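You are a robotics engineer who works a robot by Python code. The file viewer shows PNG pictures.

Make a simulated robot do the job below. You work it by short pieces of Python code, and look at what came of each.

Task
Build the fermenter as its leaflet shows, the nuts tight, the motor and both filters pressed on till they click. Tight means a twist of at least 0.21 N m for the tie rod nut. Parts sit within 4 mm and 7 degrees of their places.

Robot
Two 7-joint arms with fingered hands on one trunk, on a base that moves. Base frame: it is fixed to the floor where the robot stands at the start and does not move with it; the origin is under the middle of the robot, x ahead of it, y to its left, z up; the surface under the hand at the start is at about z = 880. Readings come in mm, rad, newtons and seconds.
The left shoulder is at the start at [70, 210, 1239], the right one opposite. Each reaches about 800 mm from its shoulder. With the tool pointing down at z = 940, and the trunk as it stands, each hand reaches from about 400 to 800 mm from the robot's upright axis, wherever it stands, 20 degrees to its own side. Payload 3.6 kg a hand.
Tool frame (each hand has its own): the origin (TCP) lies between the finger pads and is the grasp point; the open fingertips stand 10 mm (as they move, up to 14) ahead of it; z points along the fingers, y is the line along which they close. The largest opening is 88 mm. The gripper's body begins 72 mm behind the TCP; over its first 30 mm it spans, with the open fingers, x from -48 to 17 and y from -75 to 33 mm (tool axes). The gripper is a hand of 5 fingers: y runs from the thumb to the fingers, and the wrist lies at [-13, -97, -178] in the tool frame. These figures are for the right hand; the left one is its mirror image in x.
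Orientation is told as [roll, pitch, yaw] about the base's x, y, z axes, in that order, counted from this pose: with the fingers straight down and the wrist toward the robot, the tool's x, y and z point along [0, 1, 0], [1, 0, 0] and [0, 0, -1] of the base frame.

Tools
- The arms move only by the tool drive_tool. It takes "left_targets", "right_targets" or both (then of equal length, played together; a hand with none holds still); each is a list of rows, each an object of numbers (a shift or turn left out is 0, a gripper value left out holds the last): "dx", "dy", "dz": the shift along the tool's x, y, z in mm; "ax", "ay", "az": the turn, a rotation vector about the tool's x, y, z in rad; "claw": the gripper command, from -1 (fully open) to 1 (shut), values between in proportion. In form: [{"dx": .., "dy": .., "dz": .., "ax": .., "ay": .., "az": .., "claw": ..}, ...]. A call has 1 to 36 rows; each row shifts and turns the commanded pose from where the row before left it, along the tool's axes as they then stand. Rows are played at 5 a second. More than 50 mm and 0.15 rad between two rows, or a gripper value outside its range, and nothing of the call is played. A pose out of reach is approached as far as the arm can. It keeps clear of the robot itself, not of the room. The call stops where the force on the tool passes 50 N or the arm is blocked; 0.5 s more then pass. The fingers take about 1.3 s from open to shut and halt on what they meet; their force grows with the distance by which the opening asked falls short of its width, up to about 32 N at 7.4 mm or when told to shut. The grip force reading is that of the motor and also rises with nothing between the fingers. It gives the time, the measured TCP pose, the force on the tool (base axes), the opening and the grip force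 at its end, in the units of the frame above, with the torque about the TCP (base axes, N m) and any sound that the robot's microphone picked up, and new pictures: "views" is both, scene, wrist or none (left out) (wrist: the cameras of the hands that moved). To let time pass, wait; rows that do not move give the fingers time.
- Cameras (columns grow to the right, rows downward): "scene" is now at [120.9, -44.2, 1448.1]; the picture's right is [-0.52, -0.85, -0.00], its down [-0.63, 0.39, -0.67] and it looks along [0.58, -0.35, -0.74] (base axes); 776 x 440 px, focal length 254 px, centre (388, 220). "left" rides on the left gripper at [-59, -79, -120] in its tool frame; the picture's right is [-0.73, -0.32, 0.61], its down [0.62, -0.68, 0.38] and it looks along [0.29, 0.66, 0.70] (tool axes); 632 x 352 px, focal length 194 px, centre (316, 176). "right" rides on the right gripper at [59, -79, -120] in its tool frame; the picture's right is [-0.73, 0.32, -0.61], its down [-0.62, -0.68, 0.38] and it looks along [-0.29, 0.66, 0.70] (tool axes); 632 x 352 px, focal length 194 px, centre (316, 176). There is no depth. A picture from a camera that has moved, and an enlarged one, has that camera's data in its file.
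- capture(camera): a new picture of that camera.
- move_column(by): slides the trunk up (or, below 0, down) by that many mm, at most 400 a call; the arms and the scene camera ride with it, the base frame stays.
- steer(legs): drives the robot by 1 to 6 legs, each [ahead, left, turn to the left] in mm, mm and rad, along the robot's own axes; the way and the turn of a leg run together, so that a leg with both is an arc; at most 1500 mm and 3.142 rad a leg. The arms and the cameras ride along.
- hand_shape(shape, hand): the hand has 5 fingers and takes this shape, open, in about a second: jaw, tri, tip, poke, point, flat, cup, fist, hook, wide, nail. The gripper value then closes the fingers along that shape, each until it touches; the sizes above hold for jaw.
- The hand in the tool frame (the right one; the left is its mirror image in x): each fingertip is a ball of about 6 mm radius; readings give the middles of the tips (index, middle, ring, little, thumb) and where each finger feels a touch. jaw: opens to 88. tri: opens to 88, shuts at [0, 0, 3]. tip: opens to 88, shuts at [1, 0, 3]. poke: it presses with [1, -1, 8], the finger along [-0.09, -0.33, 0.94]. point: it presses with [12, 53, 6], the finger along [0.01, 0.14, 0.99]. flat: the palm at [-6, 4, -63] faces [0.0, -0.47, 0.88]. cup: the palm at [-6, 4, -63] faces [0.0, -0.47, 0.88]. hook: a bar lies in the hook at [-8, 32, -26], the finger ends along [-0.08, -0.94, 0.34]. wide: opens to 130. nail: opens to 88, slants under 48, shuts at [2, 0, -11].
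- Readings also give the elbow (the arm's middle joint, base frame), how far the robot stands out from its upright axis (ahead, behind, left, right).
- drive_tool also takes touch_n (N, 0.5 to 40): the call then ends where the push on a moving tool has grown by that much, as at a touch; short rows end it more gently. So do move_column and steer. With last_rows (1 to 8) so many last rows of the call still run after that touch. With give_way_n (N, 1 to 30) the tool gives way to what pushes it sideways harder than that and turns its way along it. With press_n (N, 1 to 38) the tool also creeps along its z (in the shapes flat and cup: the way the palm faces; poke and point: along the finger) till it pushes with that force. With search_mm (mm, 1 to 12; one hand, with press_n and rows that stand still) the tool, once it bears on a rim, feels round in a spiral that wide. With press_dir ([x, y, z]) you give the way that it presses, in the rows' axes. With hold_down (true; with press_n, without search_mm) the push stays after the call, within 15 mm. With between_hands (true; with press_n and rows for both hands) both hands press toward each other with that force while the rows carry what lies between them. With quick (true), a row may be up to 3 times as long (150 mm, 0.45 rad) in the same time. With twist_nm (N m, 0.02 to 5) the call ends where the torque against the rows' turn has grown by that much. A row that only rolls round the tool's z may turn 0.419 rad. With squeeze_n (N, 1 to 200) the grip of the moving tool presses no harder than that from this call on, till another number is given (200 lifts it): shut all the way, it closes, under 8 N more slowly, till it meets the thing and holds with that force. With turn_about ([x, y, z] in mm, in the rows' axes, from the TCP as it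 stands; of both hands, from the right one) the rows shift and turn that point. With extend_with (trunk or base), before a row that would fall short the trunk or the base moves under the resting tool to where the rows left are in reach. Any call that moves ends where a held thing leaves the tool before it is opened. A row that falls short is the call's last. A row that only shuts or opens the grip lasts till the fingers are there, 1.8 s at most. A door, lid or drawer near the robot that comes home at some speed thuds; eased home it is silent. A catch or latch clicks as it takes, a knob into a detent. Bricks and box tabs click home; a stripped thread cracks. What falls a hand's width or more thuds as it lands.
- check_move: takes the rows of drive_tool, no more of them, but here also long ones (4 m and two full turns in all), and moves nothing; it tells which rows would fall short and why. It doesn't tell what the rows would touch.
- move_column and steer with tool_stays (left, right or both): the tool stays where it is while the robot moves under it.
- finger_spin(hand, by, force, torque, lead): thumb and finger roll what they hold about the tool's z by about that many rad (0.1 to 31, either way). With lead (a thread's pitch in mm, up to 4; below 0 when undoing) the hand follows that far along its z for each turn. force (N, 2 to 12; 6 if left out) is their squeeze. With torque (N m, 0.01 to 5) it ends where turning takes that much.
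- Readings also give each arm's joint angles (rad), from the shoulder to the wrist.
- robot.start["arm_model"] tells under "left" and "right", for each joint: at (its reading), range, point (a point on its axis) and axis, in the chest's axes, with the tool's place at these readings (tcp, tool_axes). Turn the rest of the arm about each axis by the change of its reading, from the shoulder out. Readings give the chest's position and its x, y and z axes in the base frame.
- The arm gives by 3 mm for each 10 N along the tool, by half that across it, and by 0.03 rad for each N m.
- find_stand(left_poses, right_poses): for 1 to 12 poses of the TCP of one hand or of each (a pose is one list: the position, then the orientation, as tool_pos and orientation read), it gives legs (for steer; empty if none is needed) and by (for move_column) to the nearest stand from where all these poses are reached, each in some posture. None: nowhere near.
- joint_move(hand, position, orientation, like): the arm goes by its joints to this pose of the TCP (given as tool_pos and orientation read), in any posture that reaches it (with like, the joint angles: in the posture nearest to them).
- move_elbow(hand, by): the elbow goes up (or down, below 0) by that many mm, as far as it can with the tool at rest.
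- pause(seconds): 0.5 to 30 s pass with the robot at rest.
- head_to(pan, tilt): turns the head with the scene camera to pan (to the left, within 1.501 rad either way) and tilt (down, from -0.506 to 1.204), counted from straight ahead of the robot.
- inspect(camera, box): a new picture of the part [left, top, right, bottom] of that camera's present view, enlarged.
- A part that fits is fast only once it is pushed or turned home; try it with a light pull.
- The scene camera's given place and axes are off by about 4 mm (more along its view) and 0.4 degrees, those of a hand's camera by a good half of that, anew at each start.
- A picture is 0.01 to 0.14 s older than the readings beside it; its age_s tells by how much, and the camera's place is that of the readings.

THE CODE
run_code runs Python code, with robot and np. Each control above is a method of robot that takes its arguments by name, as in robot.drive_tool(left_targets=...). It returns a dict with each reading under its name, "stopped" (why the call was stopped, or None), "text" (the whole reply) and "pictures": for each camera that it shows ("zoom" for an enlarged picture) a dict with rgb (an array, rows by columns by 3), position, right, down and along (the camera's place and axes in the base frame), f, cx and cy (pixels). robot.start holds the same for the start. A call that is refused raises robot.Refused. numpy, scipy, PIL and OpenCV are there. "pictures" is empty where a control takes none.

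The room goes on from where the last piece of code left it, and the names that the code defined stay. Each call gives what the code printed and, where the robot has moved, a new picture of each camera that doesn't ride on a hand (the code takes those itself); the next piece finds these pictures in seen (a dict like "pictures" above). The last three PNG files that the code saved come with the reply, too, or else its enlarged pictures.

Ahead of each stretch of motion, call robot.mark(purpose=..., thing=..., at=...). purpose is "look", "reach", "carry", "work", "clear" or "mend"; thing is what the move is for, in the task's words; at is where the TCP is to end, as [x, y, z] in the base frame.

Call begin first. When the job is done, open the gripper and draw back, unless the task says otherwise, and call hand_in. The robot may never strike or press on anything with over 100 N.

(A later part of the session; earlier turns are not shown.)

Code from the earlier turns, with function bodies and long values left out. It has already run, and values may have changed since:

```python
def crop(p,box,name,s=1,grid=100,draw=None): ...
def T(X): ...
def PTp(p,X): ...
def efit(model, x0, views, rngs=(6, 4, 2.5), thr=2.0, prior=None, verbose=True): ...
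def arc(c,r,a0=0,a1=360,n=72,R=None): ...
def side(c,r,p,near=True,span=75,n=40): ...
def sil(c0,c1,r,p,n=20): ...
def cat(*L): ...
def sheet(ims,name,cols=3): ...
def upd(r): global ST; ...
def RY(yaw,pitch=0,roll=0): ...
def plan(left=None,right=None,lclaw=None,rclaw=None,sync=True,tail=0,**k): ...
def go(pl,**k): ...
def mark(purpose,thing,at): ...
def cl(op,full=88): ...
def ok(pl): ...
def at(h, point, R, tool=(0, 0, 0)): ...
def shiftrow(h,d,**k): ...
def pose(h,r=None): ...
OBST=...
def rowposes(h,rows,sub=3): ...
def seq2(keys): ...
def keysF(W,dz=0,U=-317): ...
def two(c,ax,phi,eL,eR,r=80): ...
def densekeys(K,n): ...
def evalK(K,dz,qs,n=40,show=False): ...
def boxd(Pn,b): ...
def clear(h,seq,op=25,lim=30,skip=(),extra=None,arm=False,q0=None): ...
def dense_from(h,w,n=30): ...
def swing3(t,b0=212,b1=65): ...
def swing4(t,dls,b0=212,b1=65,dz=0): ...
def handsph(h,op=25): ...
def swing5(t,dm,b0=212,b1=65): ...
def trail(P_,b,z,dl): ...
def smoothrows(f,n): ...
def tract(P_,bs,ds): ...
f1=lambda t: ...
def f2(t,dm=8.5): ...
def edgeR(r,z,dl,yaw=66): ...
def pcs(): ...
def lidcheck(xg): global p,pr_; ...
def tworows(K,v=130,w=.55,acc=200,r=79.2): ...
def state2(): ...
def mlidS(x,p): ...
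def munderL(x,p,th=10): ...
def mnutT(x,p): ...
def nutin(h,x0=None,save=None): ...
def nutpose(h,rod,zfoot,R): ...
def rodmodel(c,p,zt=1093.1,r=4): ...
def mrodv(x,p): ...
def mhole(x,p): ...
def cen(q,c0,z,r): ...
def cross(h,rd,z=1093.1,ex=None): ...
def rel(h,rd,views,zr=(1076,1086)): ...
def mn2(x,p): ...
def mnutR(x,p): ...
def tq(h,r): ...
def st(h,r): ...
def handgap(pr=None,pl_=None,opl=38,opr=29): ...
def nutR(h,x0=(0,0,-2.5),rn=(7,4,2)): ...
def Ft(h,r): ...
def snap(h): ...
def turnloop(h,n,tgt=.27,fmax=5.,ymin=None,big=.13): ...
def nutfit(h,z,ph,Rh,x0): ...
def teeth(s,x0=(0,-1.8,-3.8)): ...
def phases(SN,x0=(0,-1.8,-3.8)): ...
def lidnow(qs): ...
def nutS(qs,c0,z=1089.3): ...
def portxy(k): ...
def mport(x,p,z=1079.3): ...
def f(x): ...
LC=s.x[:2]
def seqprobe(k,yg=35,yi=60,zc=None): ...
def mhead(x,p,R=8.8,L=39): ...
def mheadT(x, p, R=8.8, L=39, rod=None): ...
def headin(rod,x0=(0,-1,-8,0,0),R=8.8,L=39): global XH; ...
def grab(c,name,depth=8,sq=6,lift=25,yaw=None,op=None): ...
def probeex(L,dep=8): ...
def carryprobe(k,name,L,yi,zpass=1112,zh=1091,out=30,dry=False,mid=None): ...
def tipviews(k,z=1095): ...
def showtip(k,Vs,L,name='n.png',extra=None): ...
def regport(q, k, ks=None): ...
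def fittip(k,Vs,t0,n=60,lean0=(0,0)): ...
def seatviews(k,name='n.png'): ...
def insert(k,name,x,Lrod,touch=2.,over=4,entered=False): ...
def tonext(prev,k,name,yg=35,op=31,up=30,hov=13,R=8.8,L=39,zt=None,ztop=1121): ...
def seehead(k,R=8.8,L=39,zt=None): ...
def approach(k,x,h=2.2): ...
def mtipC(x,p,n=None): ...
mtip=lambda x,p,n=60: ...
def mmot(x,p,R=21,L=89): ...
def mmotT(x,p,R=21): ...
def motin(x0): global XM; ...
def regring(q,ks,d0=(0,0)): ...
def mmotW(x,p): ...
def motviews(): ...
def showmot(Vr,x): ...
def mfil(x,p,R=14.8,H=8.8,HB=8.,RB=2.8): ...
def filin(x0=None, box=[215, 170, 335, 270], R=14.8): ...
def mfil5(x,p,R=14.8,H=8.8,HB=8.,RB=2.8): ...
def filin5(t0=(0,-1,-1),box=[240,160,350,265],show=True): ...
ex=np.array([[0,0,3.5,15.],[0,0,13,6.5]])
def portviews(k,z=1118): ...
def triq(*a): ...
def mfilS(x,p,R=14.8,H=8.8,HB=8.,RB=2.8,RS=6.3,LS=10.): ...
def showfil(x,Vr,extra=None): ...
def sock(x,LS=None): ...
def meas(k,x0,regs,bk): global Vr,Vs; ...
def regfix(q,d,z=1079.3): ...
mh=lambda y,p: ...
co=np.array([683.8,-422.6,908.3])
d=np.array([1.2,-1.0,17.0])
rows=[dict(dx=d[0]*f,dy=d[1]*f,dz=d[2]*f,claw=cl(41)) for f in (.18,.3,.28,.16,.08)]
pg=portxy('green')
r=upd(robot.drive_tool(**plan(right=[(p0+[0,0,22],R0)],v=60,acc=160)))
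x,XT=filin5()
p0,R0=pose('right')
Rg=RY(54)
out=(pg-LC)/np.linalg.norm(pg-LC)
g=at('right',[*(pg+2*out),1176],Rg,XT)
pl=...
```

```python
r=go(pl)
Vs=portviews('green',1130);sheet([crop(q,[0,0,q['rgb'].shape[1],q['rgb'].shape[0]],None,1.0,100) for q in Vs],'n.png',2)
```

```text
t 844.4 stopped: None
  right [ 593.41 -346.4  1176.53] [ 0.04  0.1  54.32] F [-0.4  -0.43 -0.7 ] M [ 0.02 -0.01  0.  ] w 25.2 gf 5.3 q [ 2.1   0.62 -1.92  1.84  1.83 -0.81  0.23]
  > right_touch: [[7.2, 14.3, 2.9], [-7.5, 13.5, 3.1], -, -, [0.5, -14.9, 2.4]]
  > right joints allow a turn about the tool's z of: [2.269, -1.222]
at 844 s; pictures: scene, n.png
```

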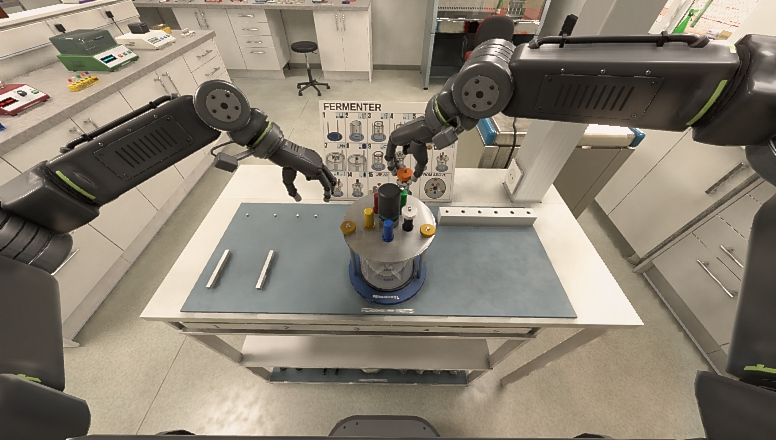

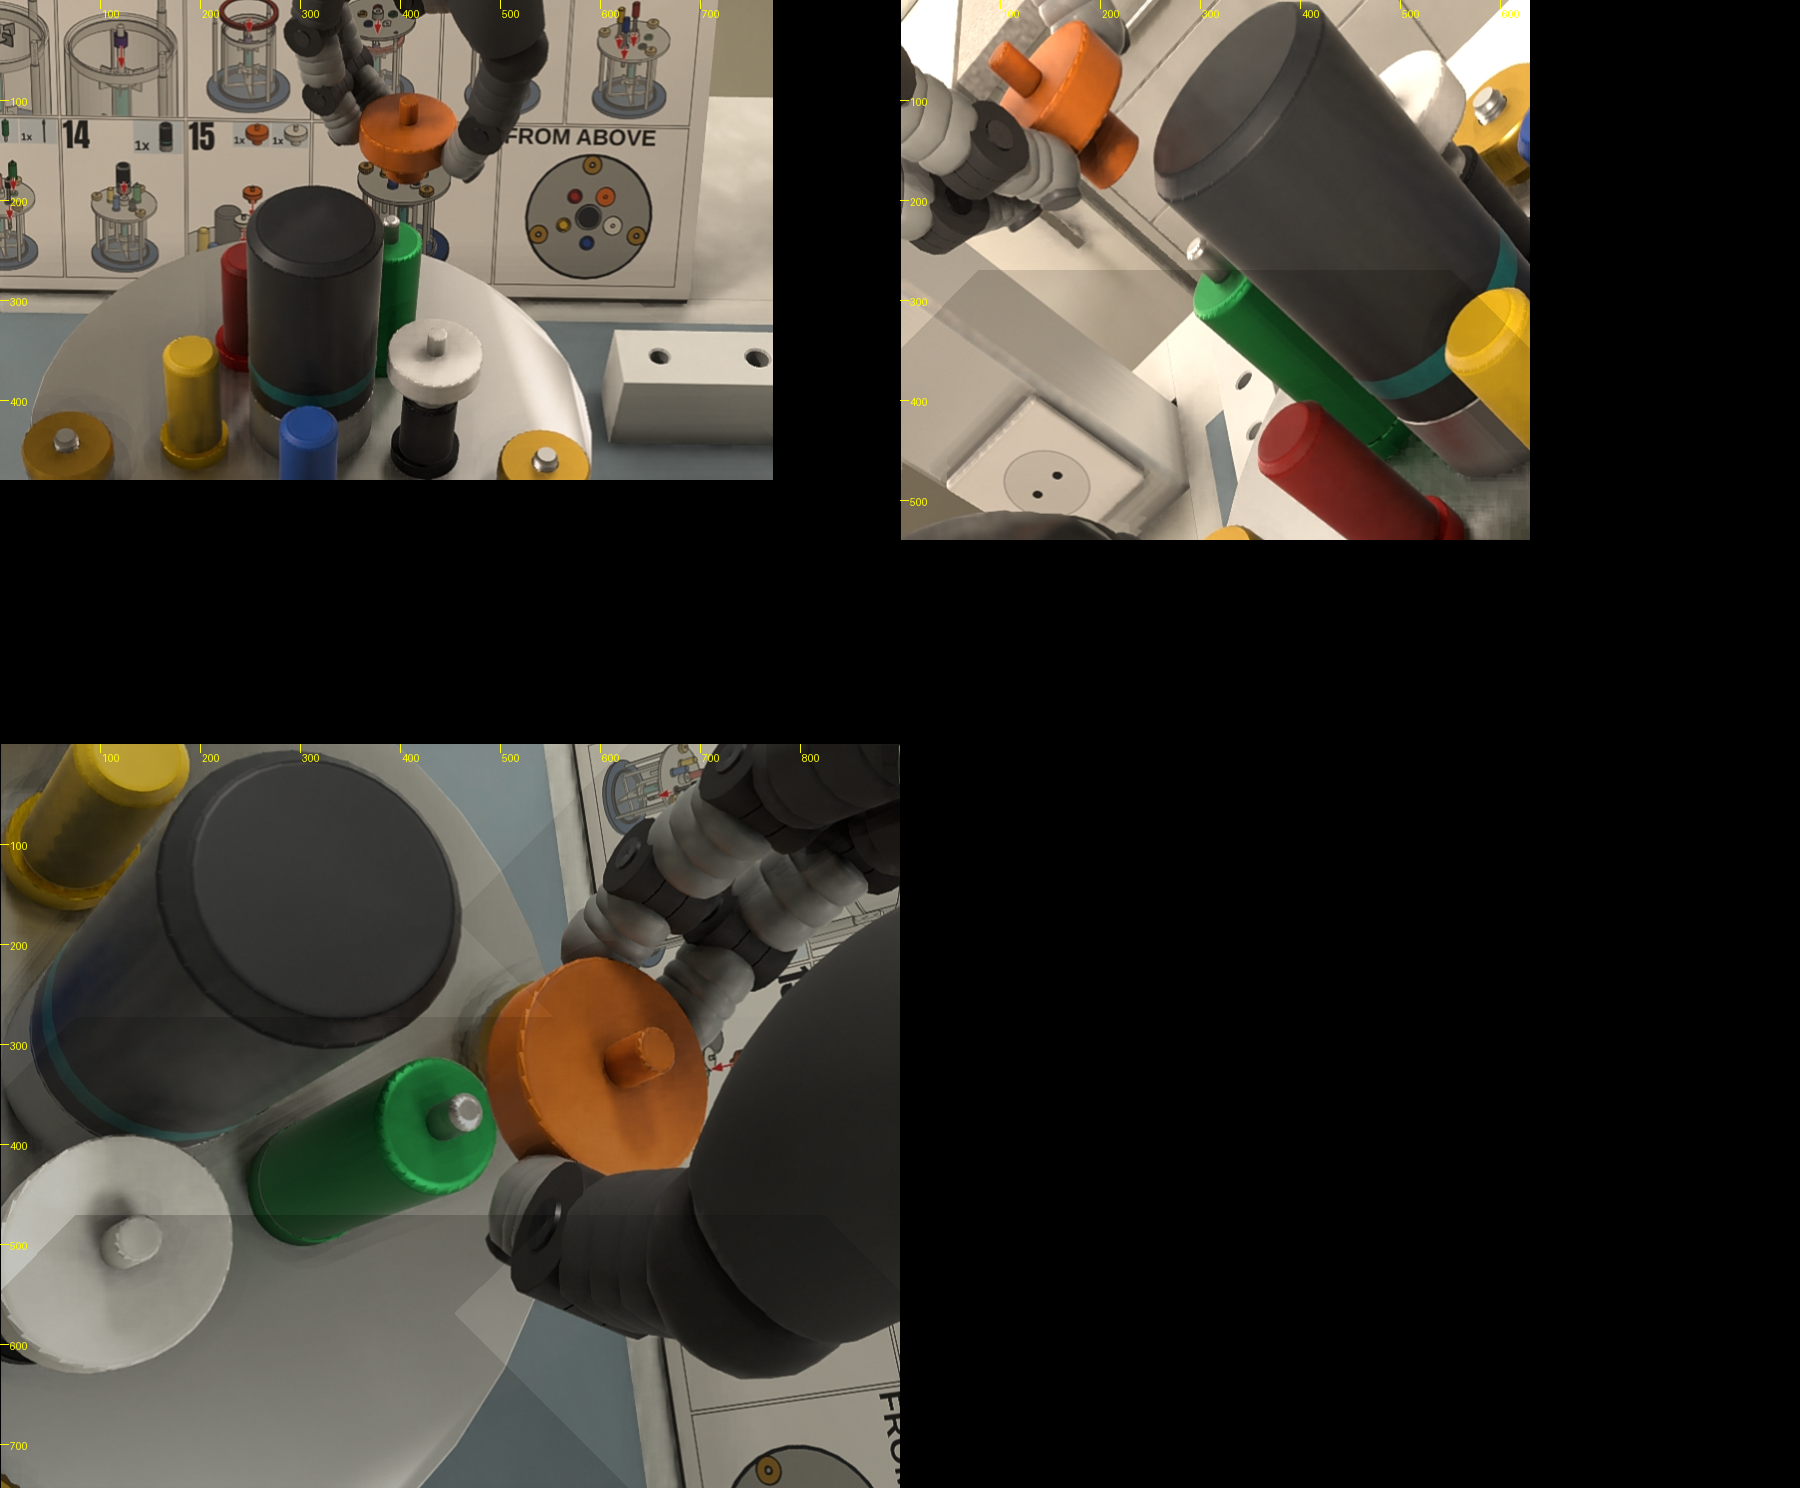

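```python
def mmot(c,p):
    c=np.array(c,float)
    return cat(side(c-[0,0,3],21,p,True,80,30),side(c,18.3,p,False,60,20),sil(c-[0,0,45],c-[0,0,6],21,p,12))
V0=[regring(Vs[0],('yellow','black')),regfix(Vs[1],np.array([.75,.8])),regring(Vs[2],('yellow','green'))]
X,e=triq((V0[0],391,219),(V0[1],294,249),(V0[2],466,368));print(X,e)
MT=efit(mmot,[*LC,1163.5],V0,rngs=(8,5,3,2),prior=[2,2,2],thr=1)
def regmot(q,d0=(0,0)):
    q=dict(q);e1=T(np.array(q['right']));e2=T(np.array(q['down']))
    y=efit(lambda y,p:mmot(MT+y[0]*e1+y[1]*e2,p),d0,[q],rngs=(12,8,5,3,2),prior=[3,3],thr=1)
    e=PTp(q,(MT+y[0]*e1+y[1]*e2)[None])[0]-PTp(q,MT[None])[0];q['cx']+=e[0];q['cy']+=e[1];return q
Vr=[regmot(q) for q in Vs]
BG,e=triq((Vr[0],391,219),(Vr[1],294,249),(Vr[2],466,368));print('barb',BG,e)
p_,R_=pose('right');x0=p_+R_@XT
x=efit(mfilS,[*x0,0,0,7.3,10.3],Vr,rngs=(14,9,6,4,2),prior=[2,2,2,.1,.1,1,1],thr=1)
print('lean',np.degrees(x[3:5]),'mouth',sock(x),'to go',BG-sock(x))
showfil(x,Vr,np.vstack([arc(BG,1.5,n=12)[0],arc(MT-[0,0,3],21,n=60)[0]]))
```

```text
n 38 inl 0.95 med 0.22 [ 0.08 -0.13]
  n 31 inl 0.90 med 0.33 [-0.66 -0.55]
[ 595.42 -341.74 1137.41] [0.64 0.26 0.49]
  n 163 inl 0.88 med 0.37 [ 562.8  -316.31 1163.58]
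  n 61 inl 0.97 med 0.18 [ 0.07 -0.05]
  n 53 inl 0.89 med 0.47 [-0.44  0.82]
  n 73 inl 0.97 med 0.22 [-0.18  1.29]
barb [ 594.97 -341.22 1137.72] [0.55 0.33 0.24]
  n 353 inl 0.89 med 0.46 [ 594.3  -344.38 1178.4    -0.      0.03    7.34   10.88]
lean [-0.24  1.59] mouth [ 594.38 -344.93 1158.73] to go [  0.59   3.71 -21.02]
at 844 s; pictures: n.png
```

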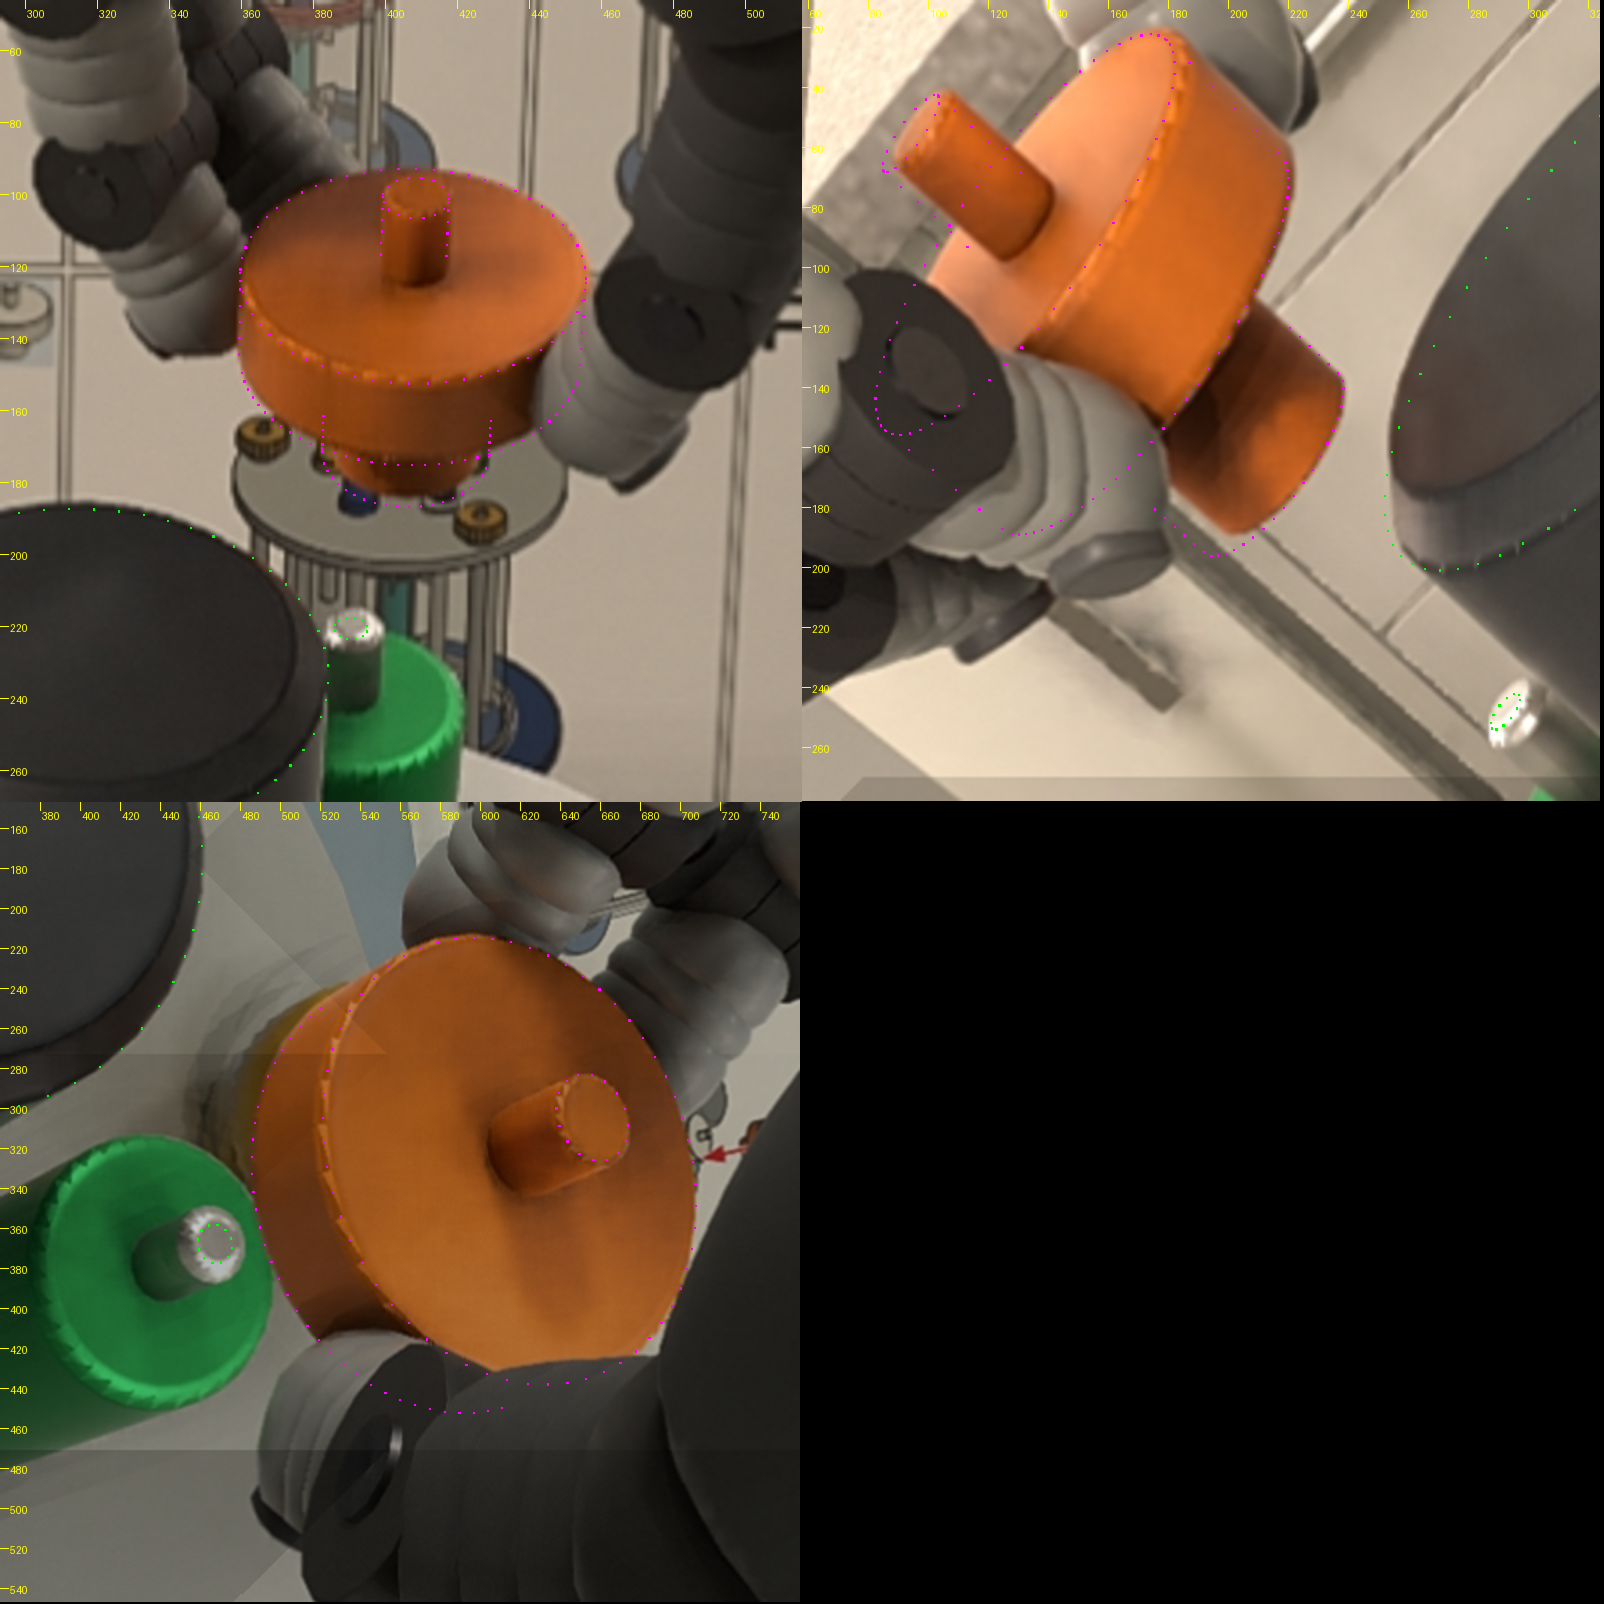

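```python
XS=x.copy();d=BG-sock(x)+[.2,0,2.3]
r=upd(robot.drive_tool(right_targets=[shiftrow('right',d*f) for f in (.12,.26,.3,.22,.1)]));st('right',r)
def measg(x0):
    global Vs,Vr
    Vs=portviews('green',1135);Vr=[regmot(q,d0) for q,d0 in zip(Vs,((0,0),(-.4,.8),(0,1)))]
    x=efit(mfilS,x0,Vr,rngs=(12,8,5,3,2),prior=[2,2,2,.1,.1,.01,.01],thr=1)
    print('lean',np.degrees(x[3:5]),'mouth',sock(x),'to go',BG-sock(x),'tcp',pose('right')[0]);showfil(x,Vr,np.vstack([arc(BG,1.5,n=12)[0],arc(BG-[0,0,9],11,n=40)[0]]));return x
x=measg([*(XS[:3]+d),*XS[3:5],6.5,10.5])
```

```text
tq 0.020 F [-0.7 -0.6  0.5] w 25.6 gf 4.5 yaw 54.4 [[6.8, 17.0, 2.7], [-8.1, 17.6, 3.0], [-22.2, -3.5, -55.5], [-0.3, -18.8, 2.0]] None
  n 62 inl 0.98 med 0.20 [-0.   -0.01]
  n 56 inl 0.91 med 0.38 [-0.49  0.68]
  n 63 inl 0.97 med 0.25 [-0.26 -0.01]
  n 355 inl 0.89 med 0.48 [ 596.66 -340.   1159.15    0.01    0.03    6.5    10.5 ]
lean [0.46 1.65] mouth [ 596.5  -340.56 1139.86] to go [-1.53 -0.66 -2.15] tcp [ 595.8  -340.74 1157.33]
at 846 s; pictures: scene, n.png
```

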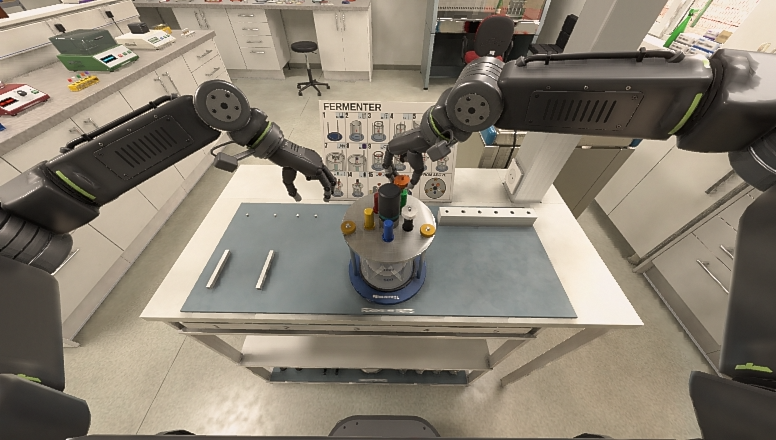

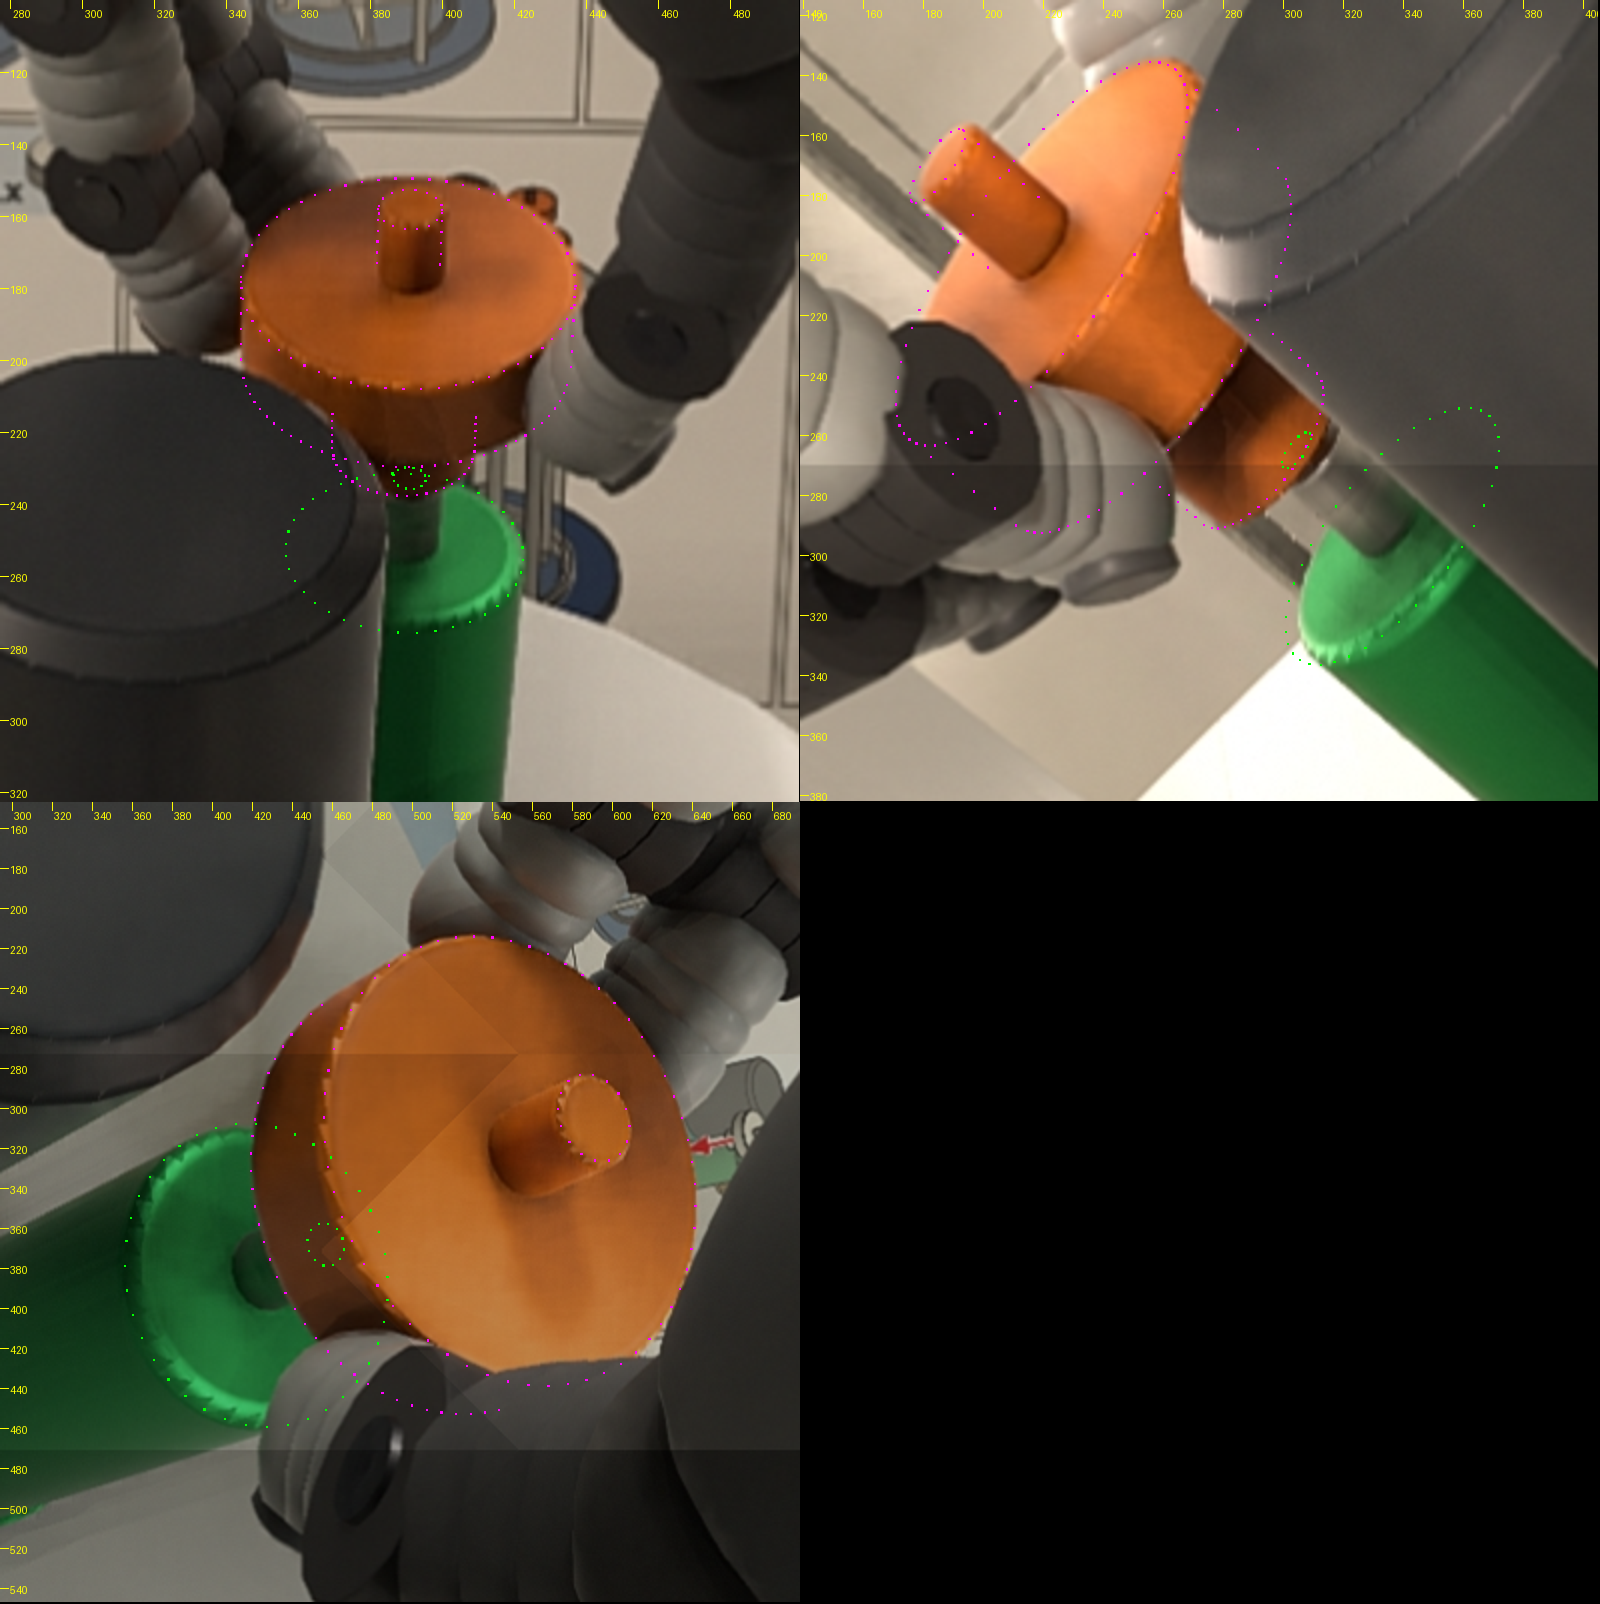

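```python
XS=x.copy();p0,R0=pose('right')
rows=[shiftrow('right',[-.8,-.4,-.4]),shiftrow('right',[-.35,-.2,-.7])]+[dict(dz=1.1)]*4
r=upd(robot.drive_tool(right_targets=rows,touch_n=3,squeeze_n=9));st('right',r);print(pose('right')[0]-p0,r.get('heard'),r['right_touch'])
x=measg([*(XS[:3]+[-1.1,-.6,(pose('right')[0]-p0)[2]]),*XS[3:]])
```

```text
tq 0.000 F [-0.7 -0.1 -0.2] w 24.6 gf 6.3 yaw 54.5 [[6.8, 17.0, 2.7], [-8.1, 17.6, 3.0], [-22.2, -3.5, -55.5], [-0.3, -18.8, 2.0]] None
[-1.42 -0.61 -4.17] None [[6.3, 13.9, 2.0], [-5.8, 14.0, 2.5], None, None, [0.8, -14.4, 1.8]]
  n 59 inl 0.98 med 0.18 [ 0.12 -0.06]
  n 60 inl 0.93 med 0.39 [-0.48  0.79]
  n 65 inl 0.97 med 0.25 [1.16 0.46]
  n 317 inl 0.86 med 0.47 [ 594.17 -339.71 1153.78    0.      0.03    6.5    10.5 ]
lean [0.23 1.53] mouth [ 594.1  -340.23 1134.49] to go [ 0.87 -0.99  3.23] tcp [ 594.38 -341.34 1153.16]
at 847 s; pictures: scene, n.png
```

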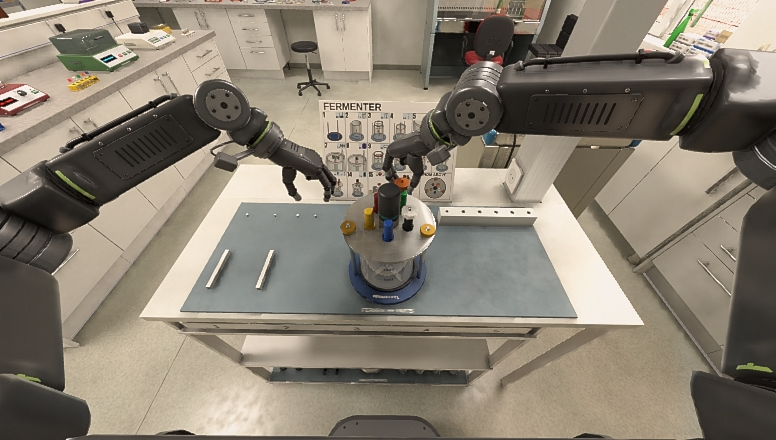

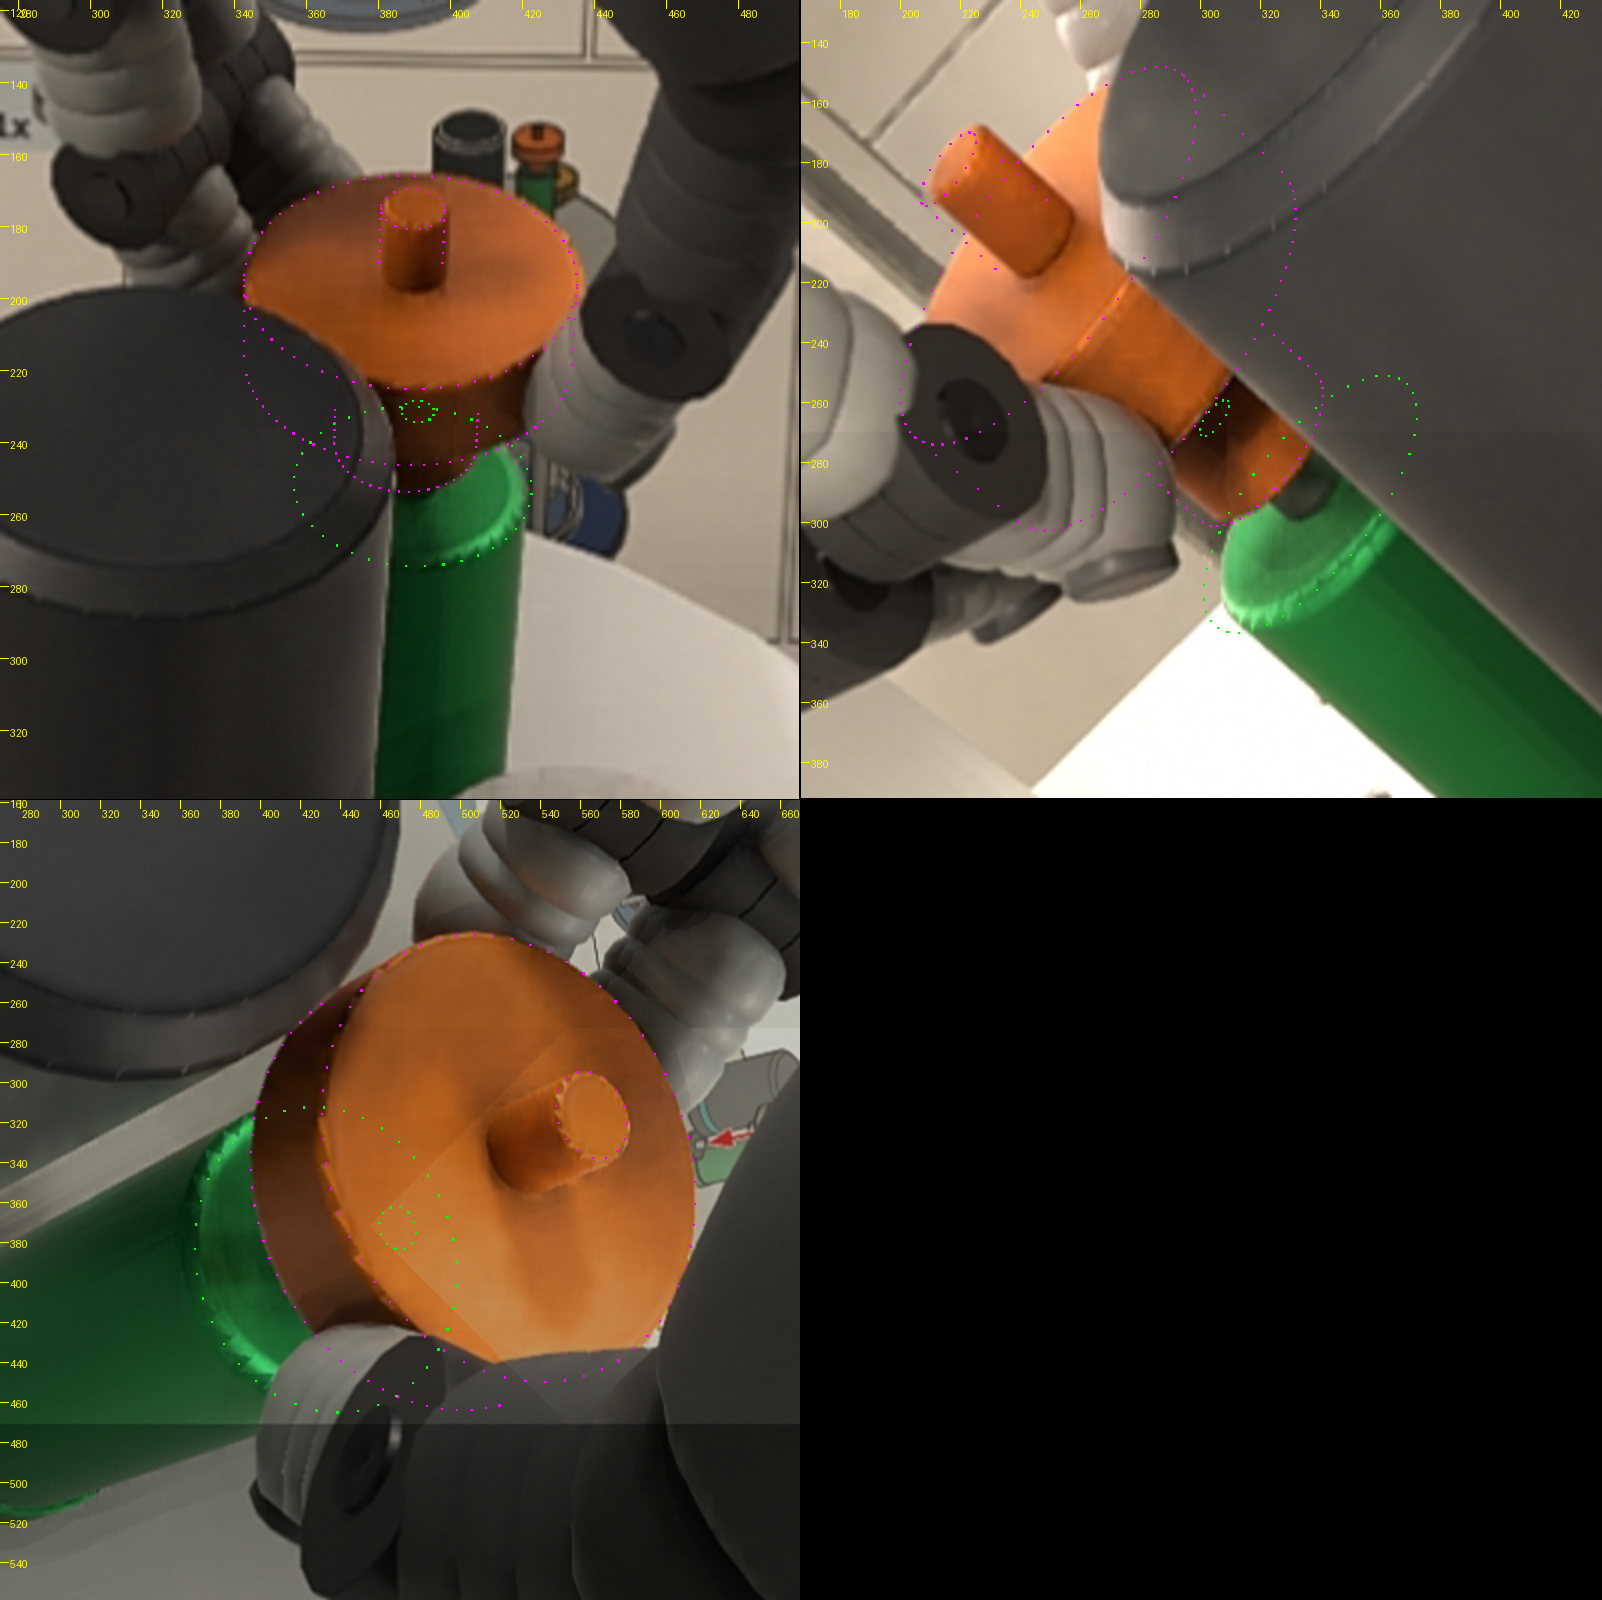

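```python
XS=x.copy();p0,R0=pose('right');mark('work','orange filter',p0-[0,0,6.5])
r=upd(robot.drive_tool(right_targets=[dict(claw=1),shiftrow('right',[.7,-.7,-.8])]+[dict(dz=1.1)]*9,touch_n=6,squeeze_n=13));st('right',r);print(pose('right')[0]-p0,r.get('heard'),r['right_touch'])
x=measg([*(XS[:3]+[.6,-.7,-6]),*XS[3:]])
```

```text
tq -0.030 F [-0.5 -1.3 -3. ] w 22.8 gf 13.1 yaw 54.5 [[7.0, 16.7, 2.7], [-7.2, 17.4, 3.1], [-22.2, -3.5, -55.5], [-0.5, -17.5, 2.8]] stopped in row 10 (right hand): the force on the tool changed by as much as was asked; the commanded pose now lies on the row's line, as far along as the tool got
[ 1.1   1.08 -6.27] snap [[7.7, 14.4, 2.5], [-6.5, 12.7, 2.4], None, None, [1.0, -15.2, 2.5]]
  n 60 inl 1.00 med 0.17 [0.11 0.02]
  n 55 inl 0.93 med 0.41 [-0.43  0.7 ]
  n 52 inl 0.75 med 0.52 [ 0.49 -1.16]
  n 318 inl 0.84 med 0.51 [ 594.81 -340.91 1148.87    0.02    0.01    6.5    10.5 ]
lean [1.13 0.39] mouth [ 594.43 -341.04 1129.57] to go [ 0.54 -0.17  8.14] tcp [ 595.48 -340.27 1146.89]
at 850 s; pictures: scene, n.png
```

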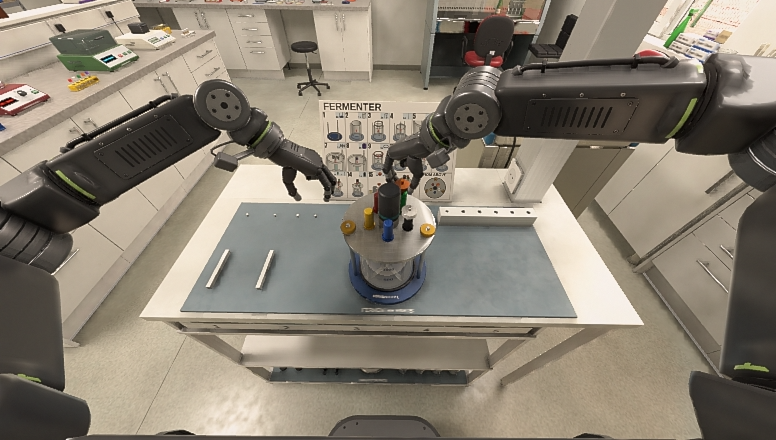

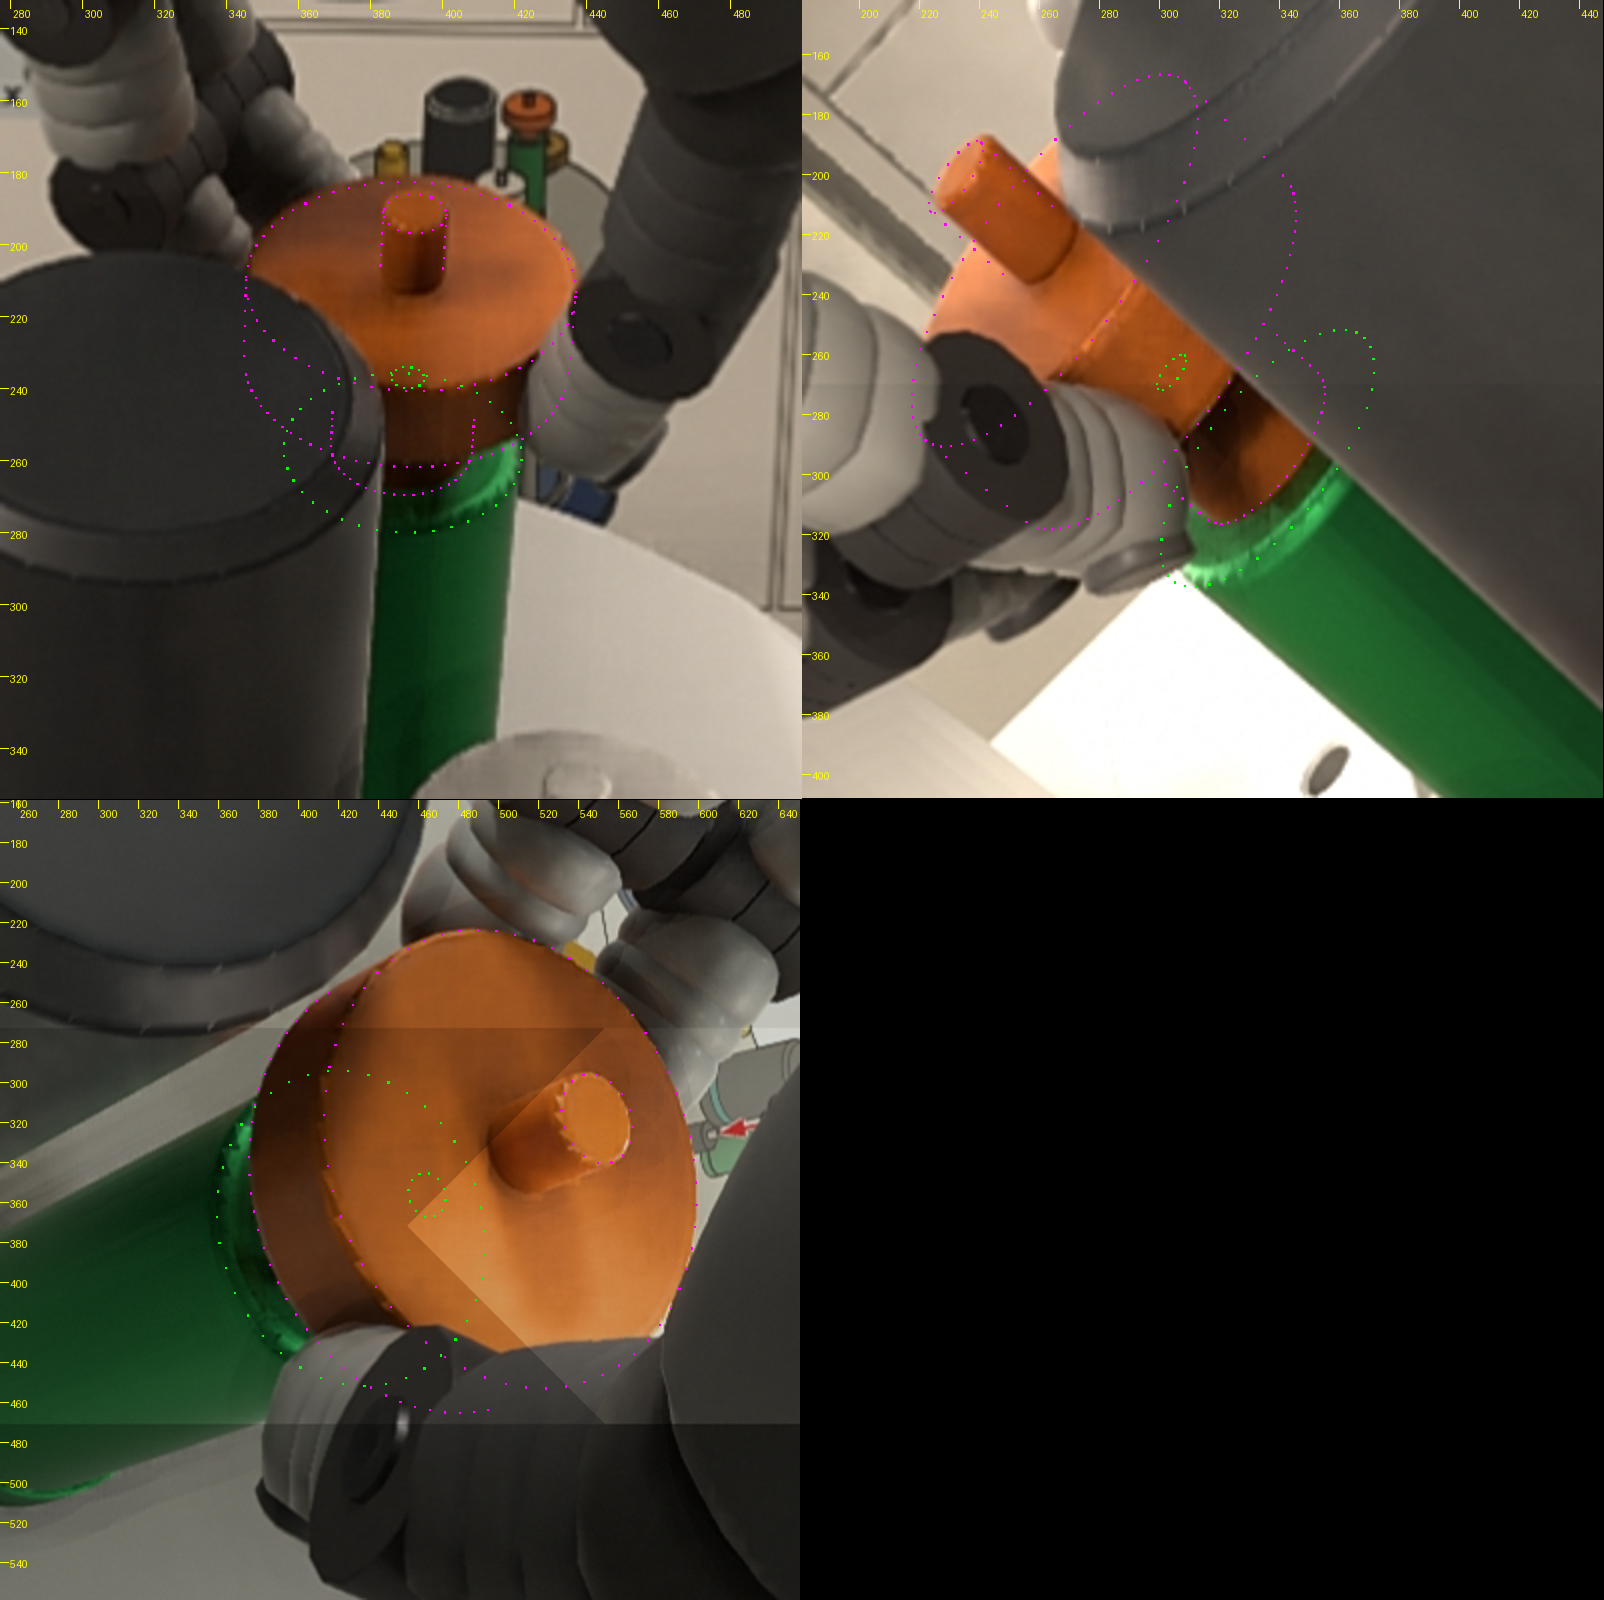

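```python
XS=x.copy();p1,_=pose('right');Vb=[q for q in Vs]
r=upd(robot.drive_tool(right_targets=[dict(dz=-1.4),dict(dz=-1.7),dict(dz=-1.4),{},{}],touch_n=7));st('right',r);print(pose('right')[0]-p1,r.get('heard'),r['right_force'])
Vs=portviews('green',1135)
sheet([crop(Vb[1],[200,150,580,510],None,2.3,20),crop(Vs[1],[200,150,580,510],None,2.3,20)],'n.png',2)
```

```text
tq 0.000 F [-0.1  0.4  1.2] w 22.7 gf 9.4 yaw 54.5 [[6.9, 17.0, 3.3], [-7.2, 17.4, 3.1], [-21.6, -2.9, -54.6], [1.2, -20.1, 2.7]] None
[-0.22 -1.52  5.57] None [0.4, 0.2, -1.2]
at 851 s; pictures: scene, n.png
```

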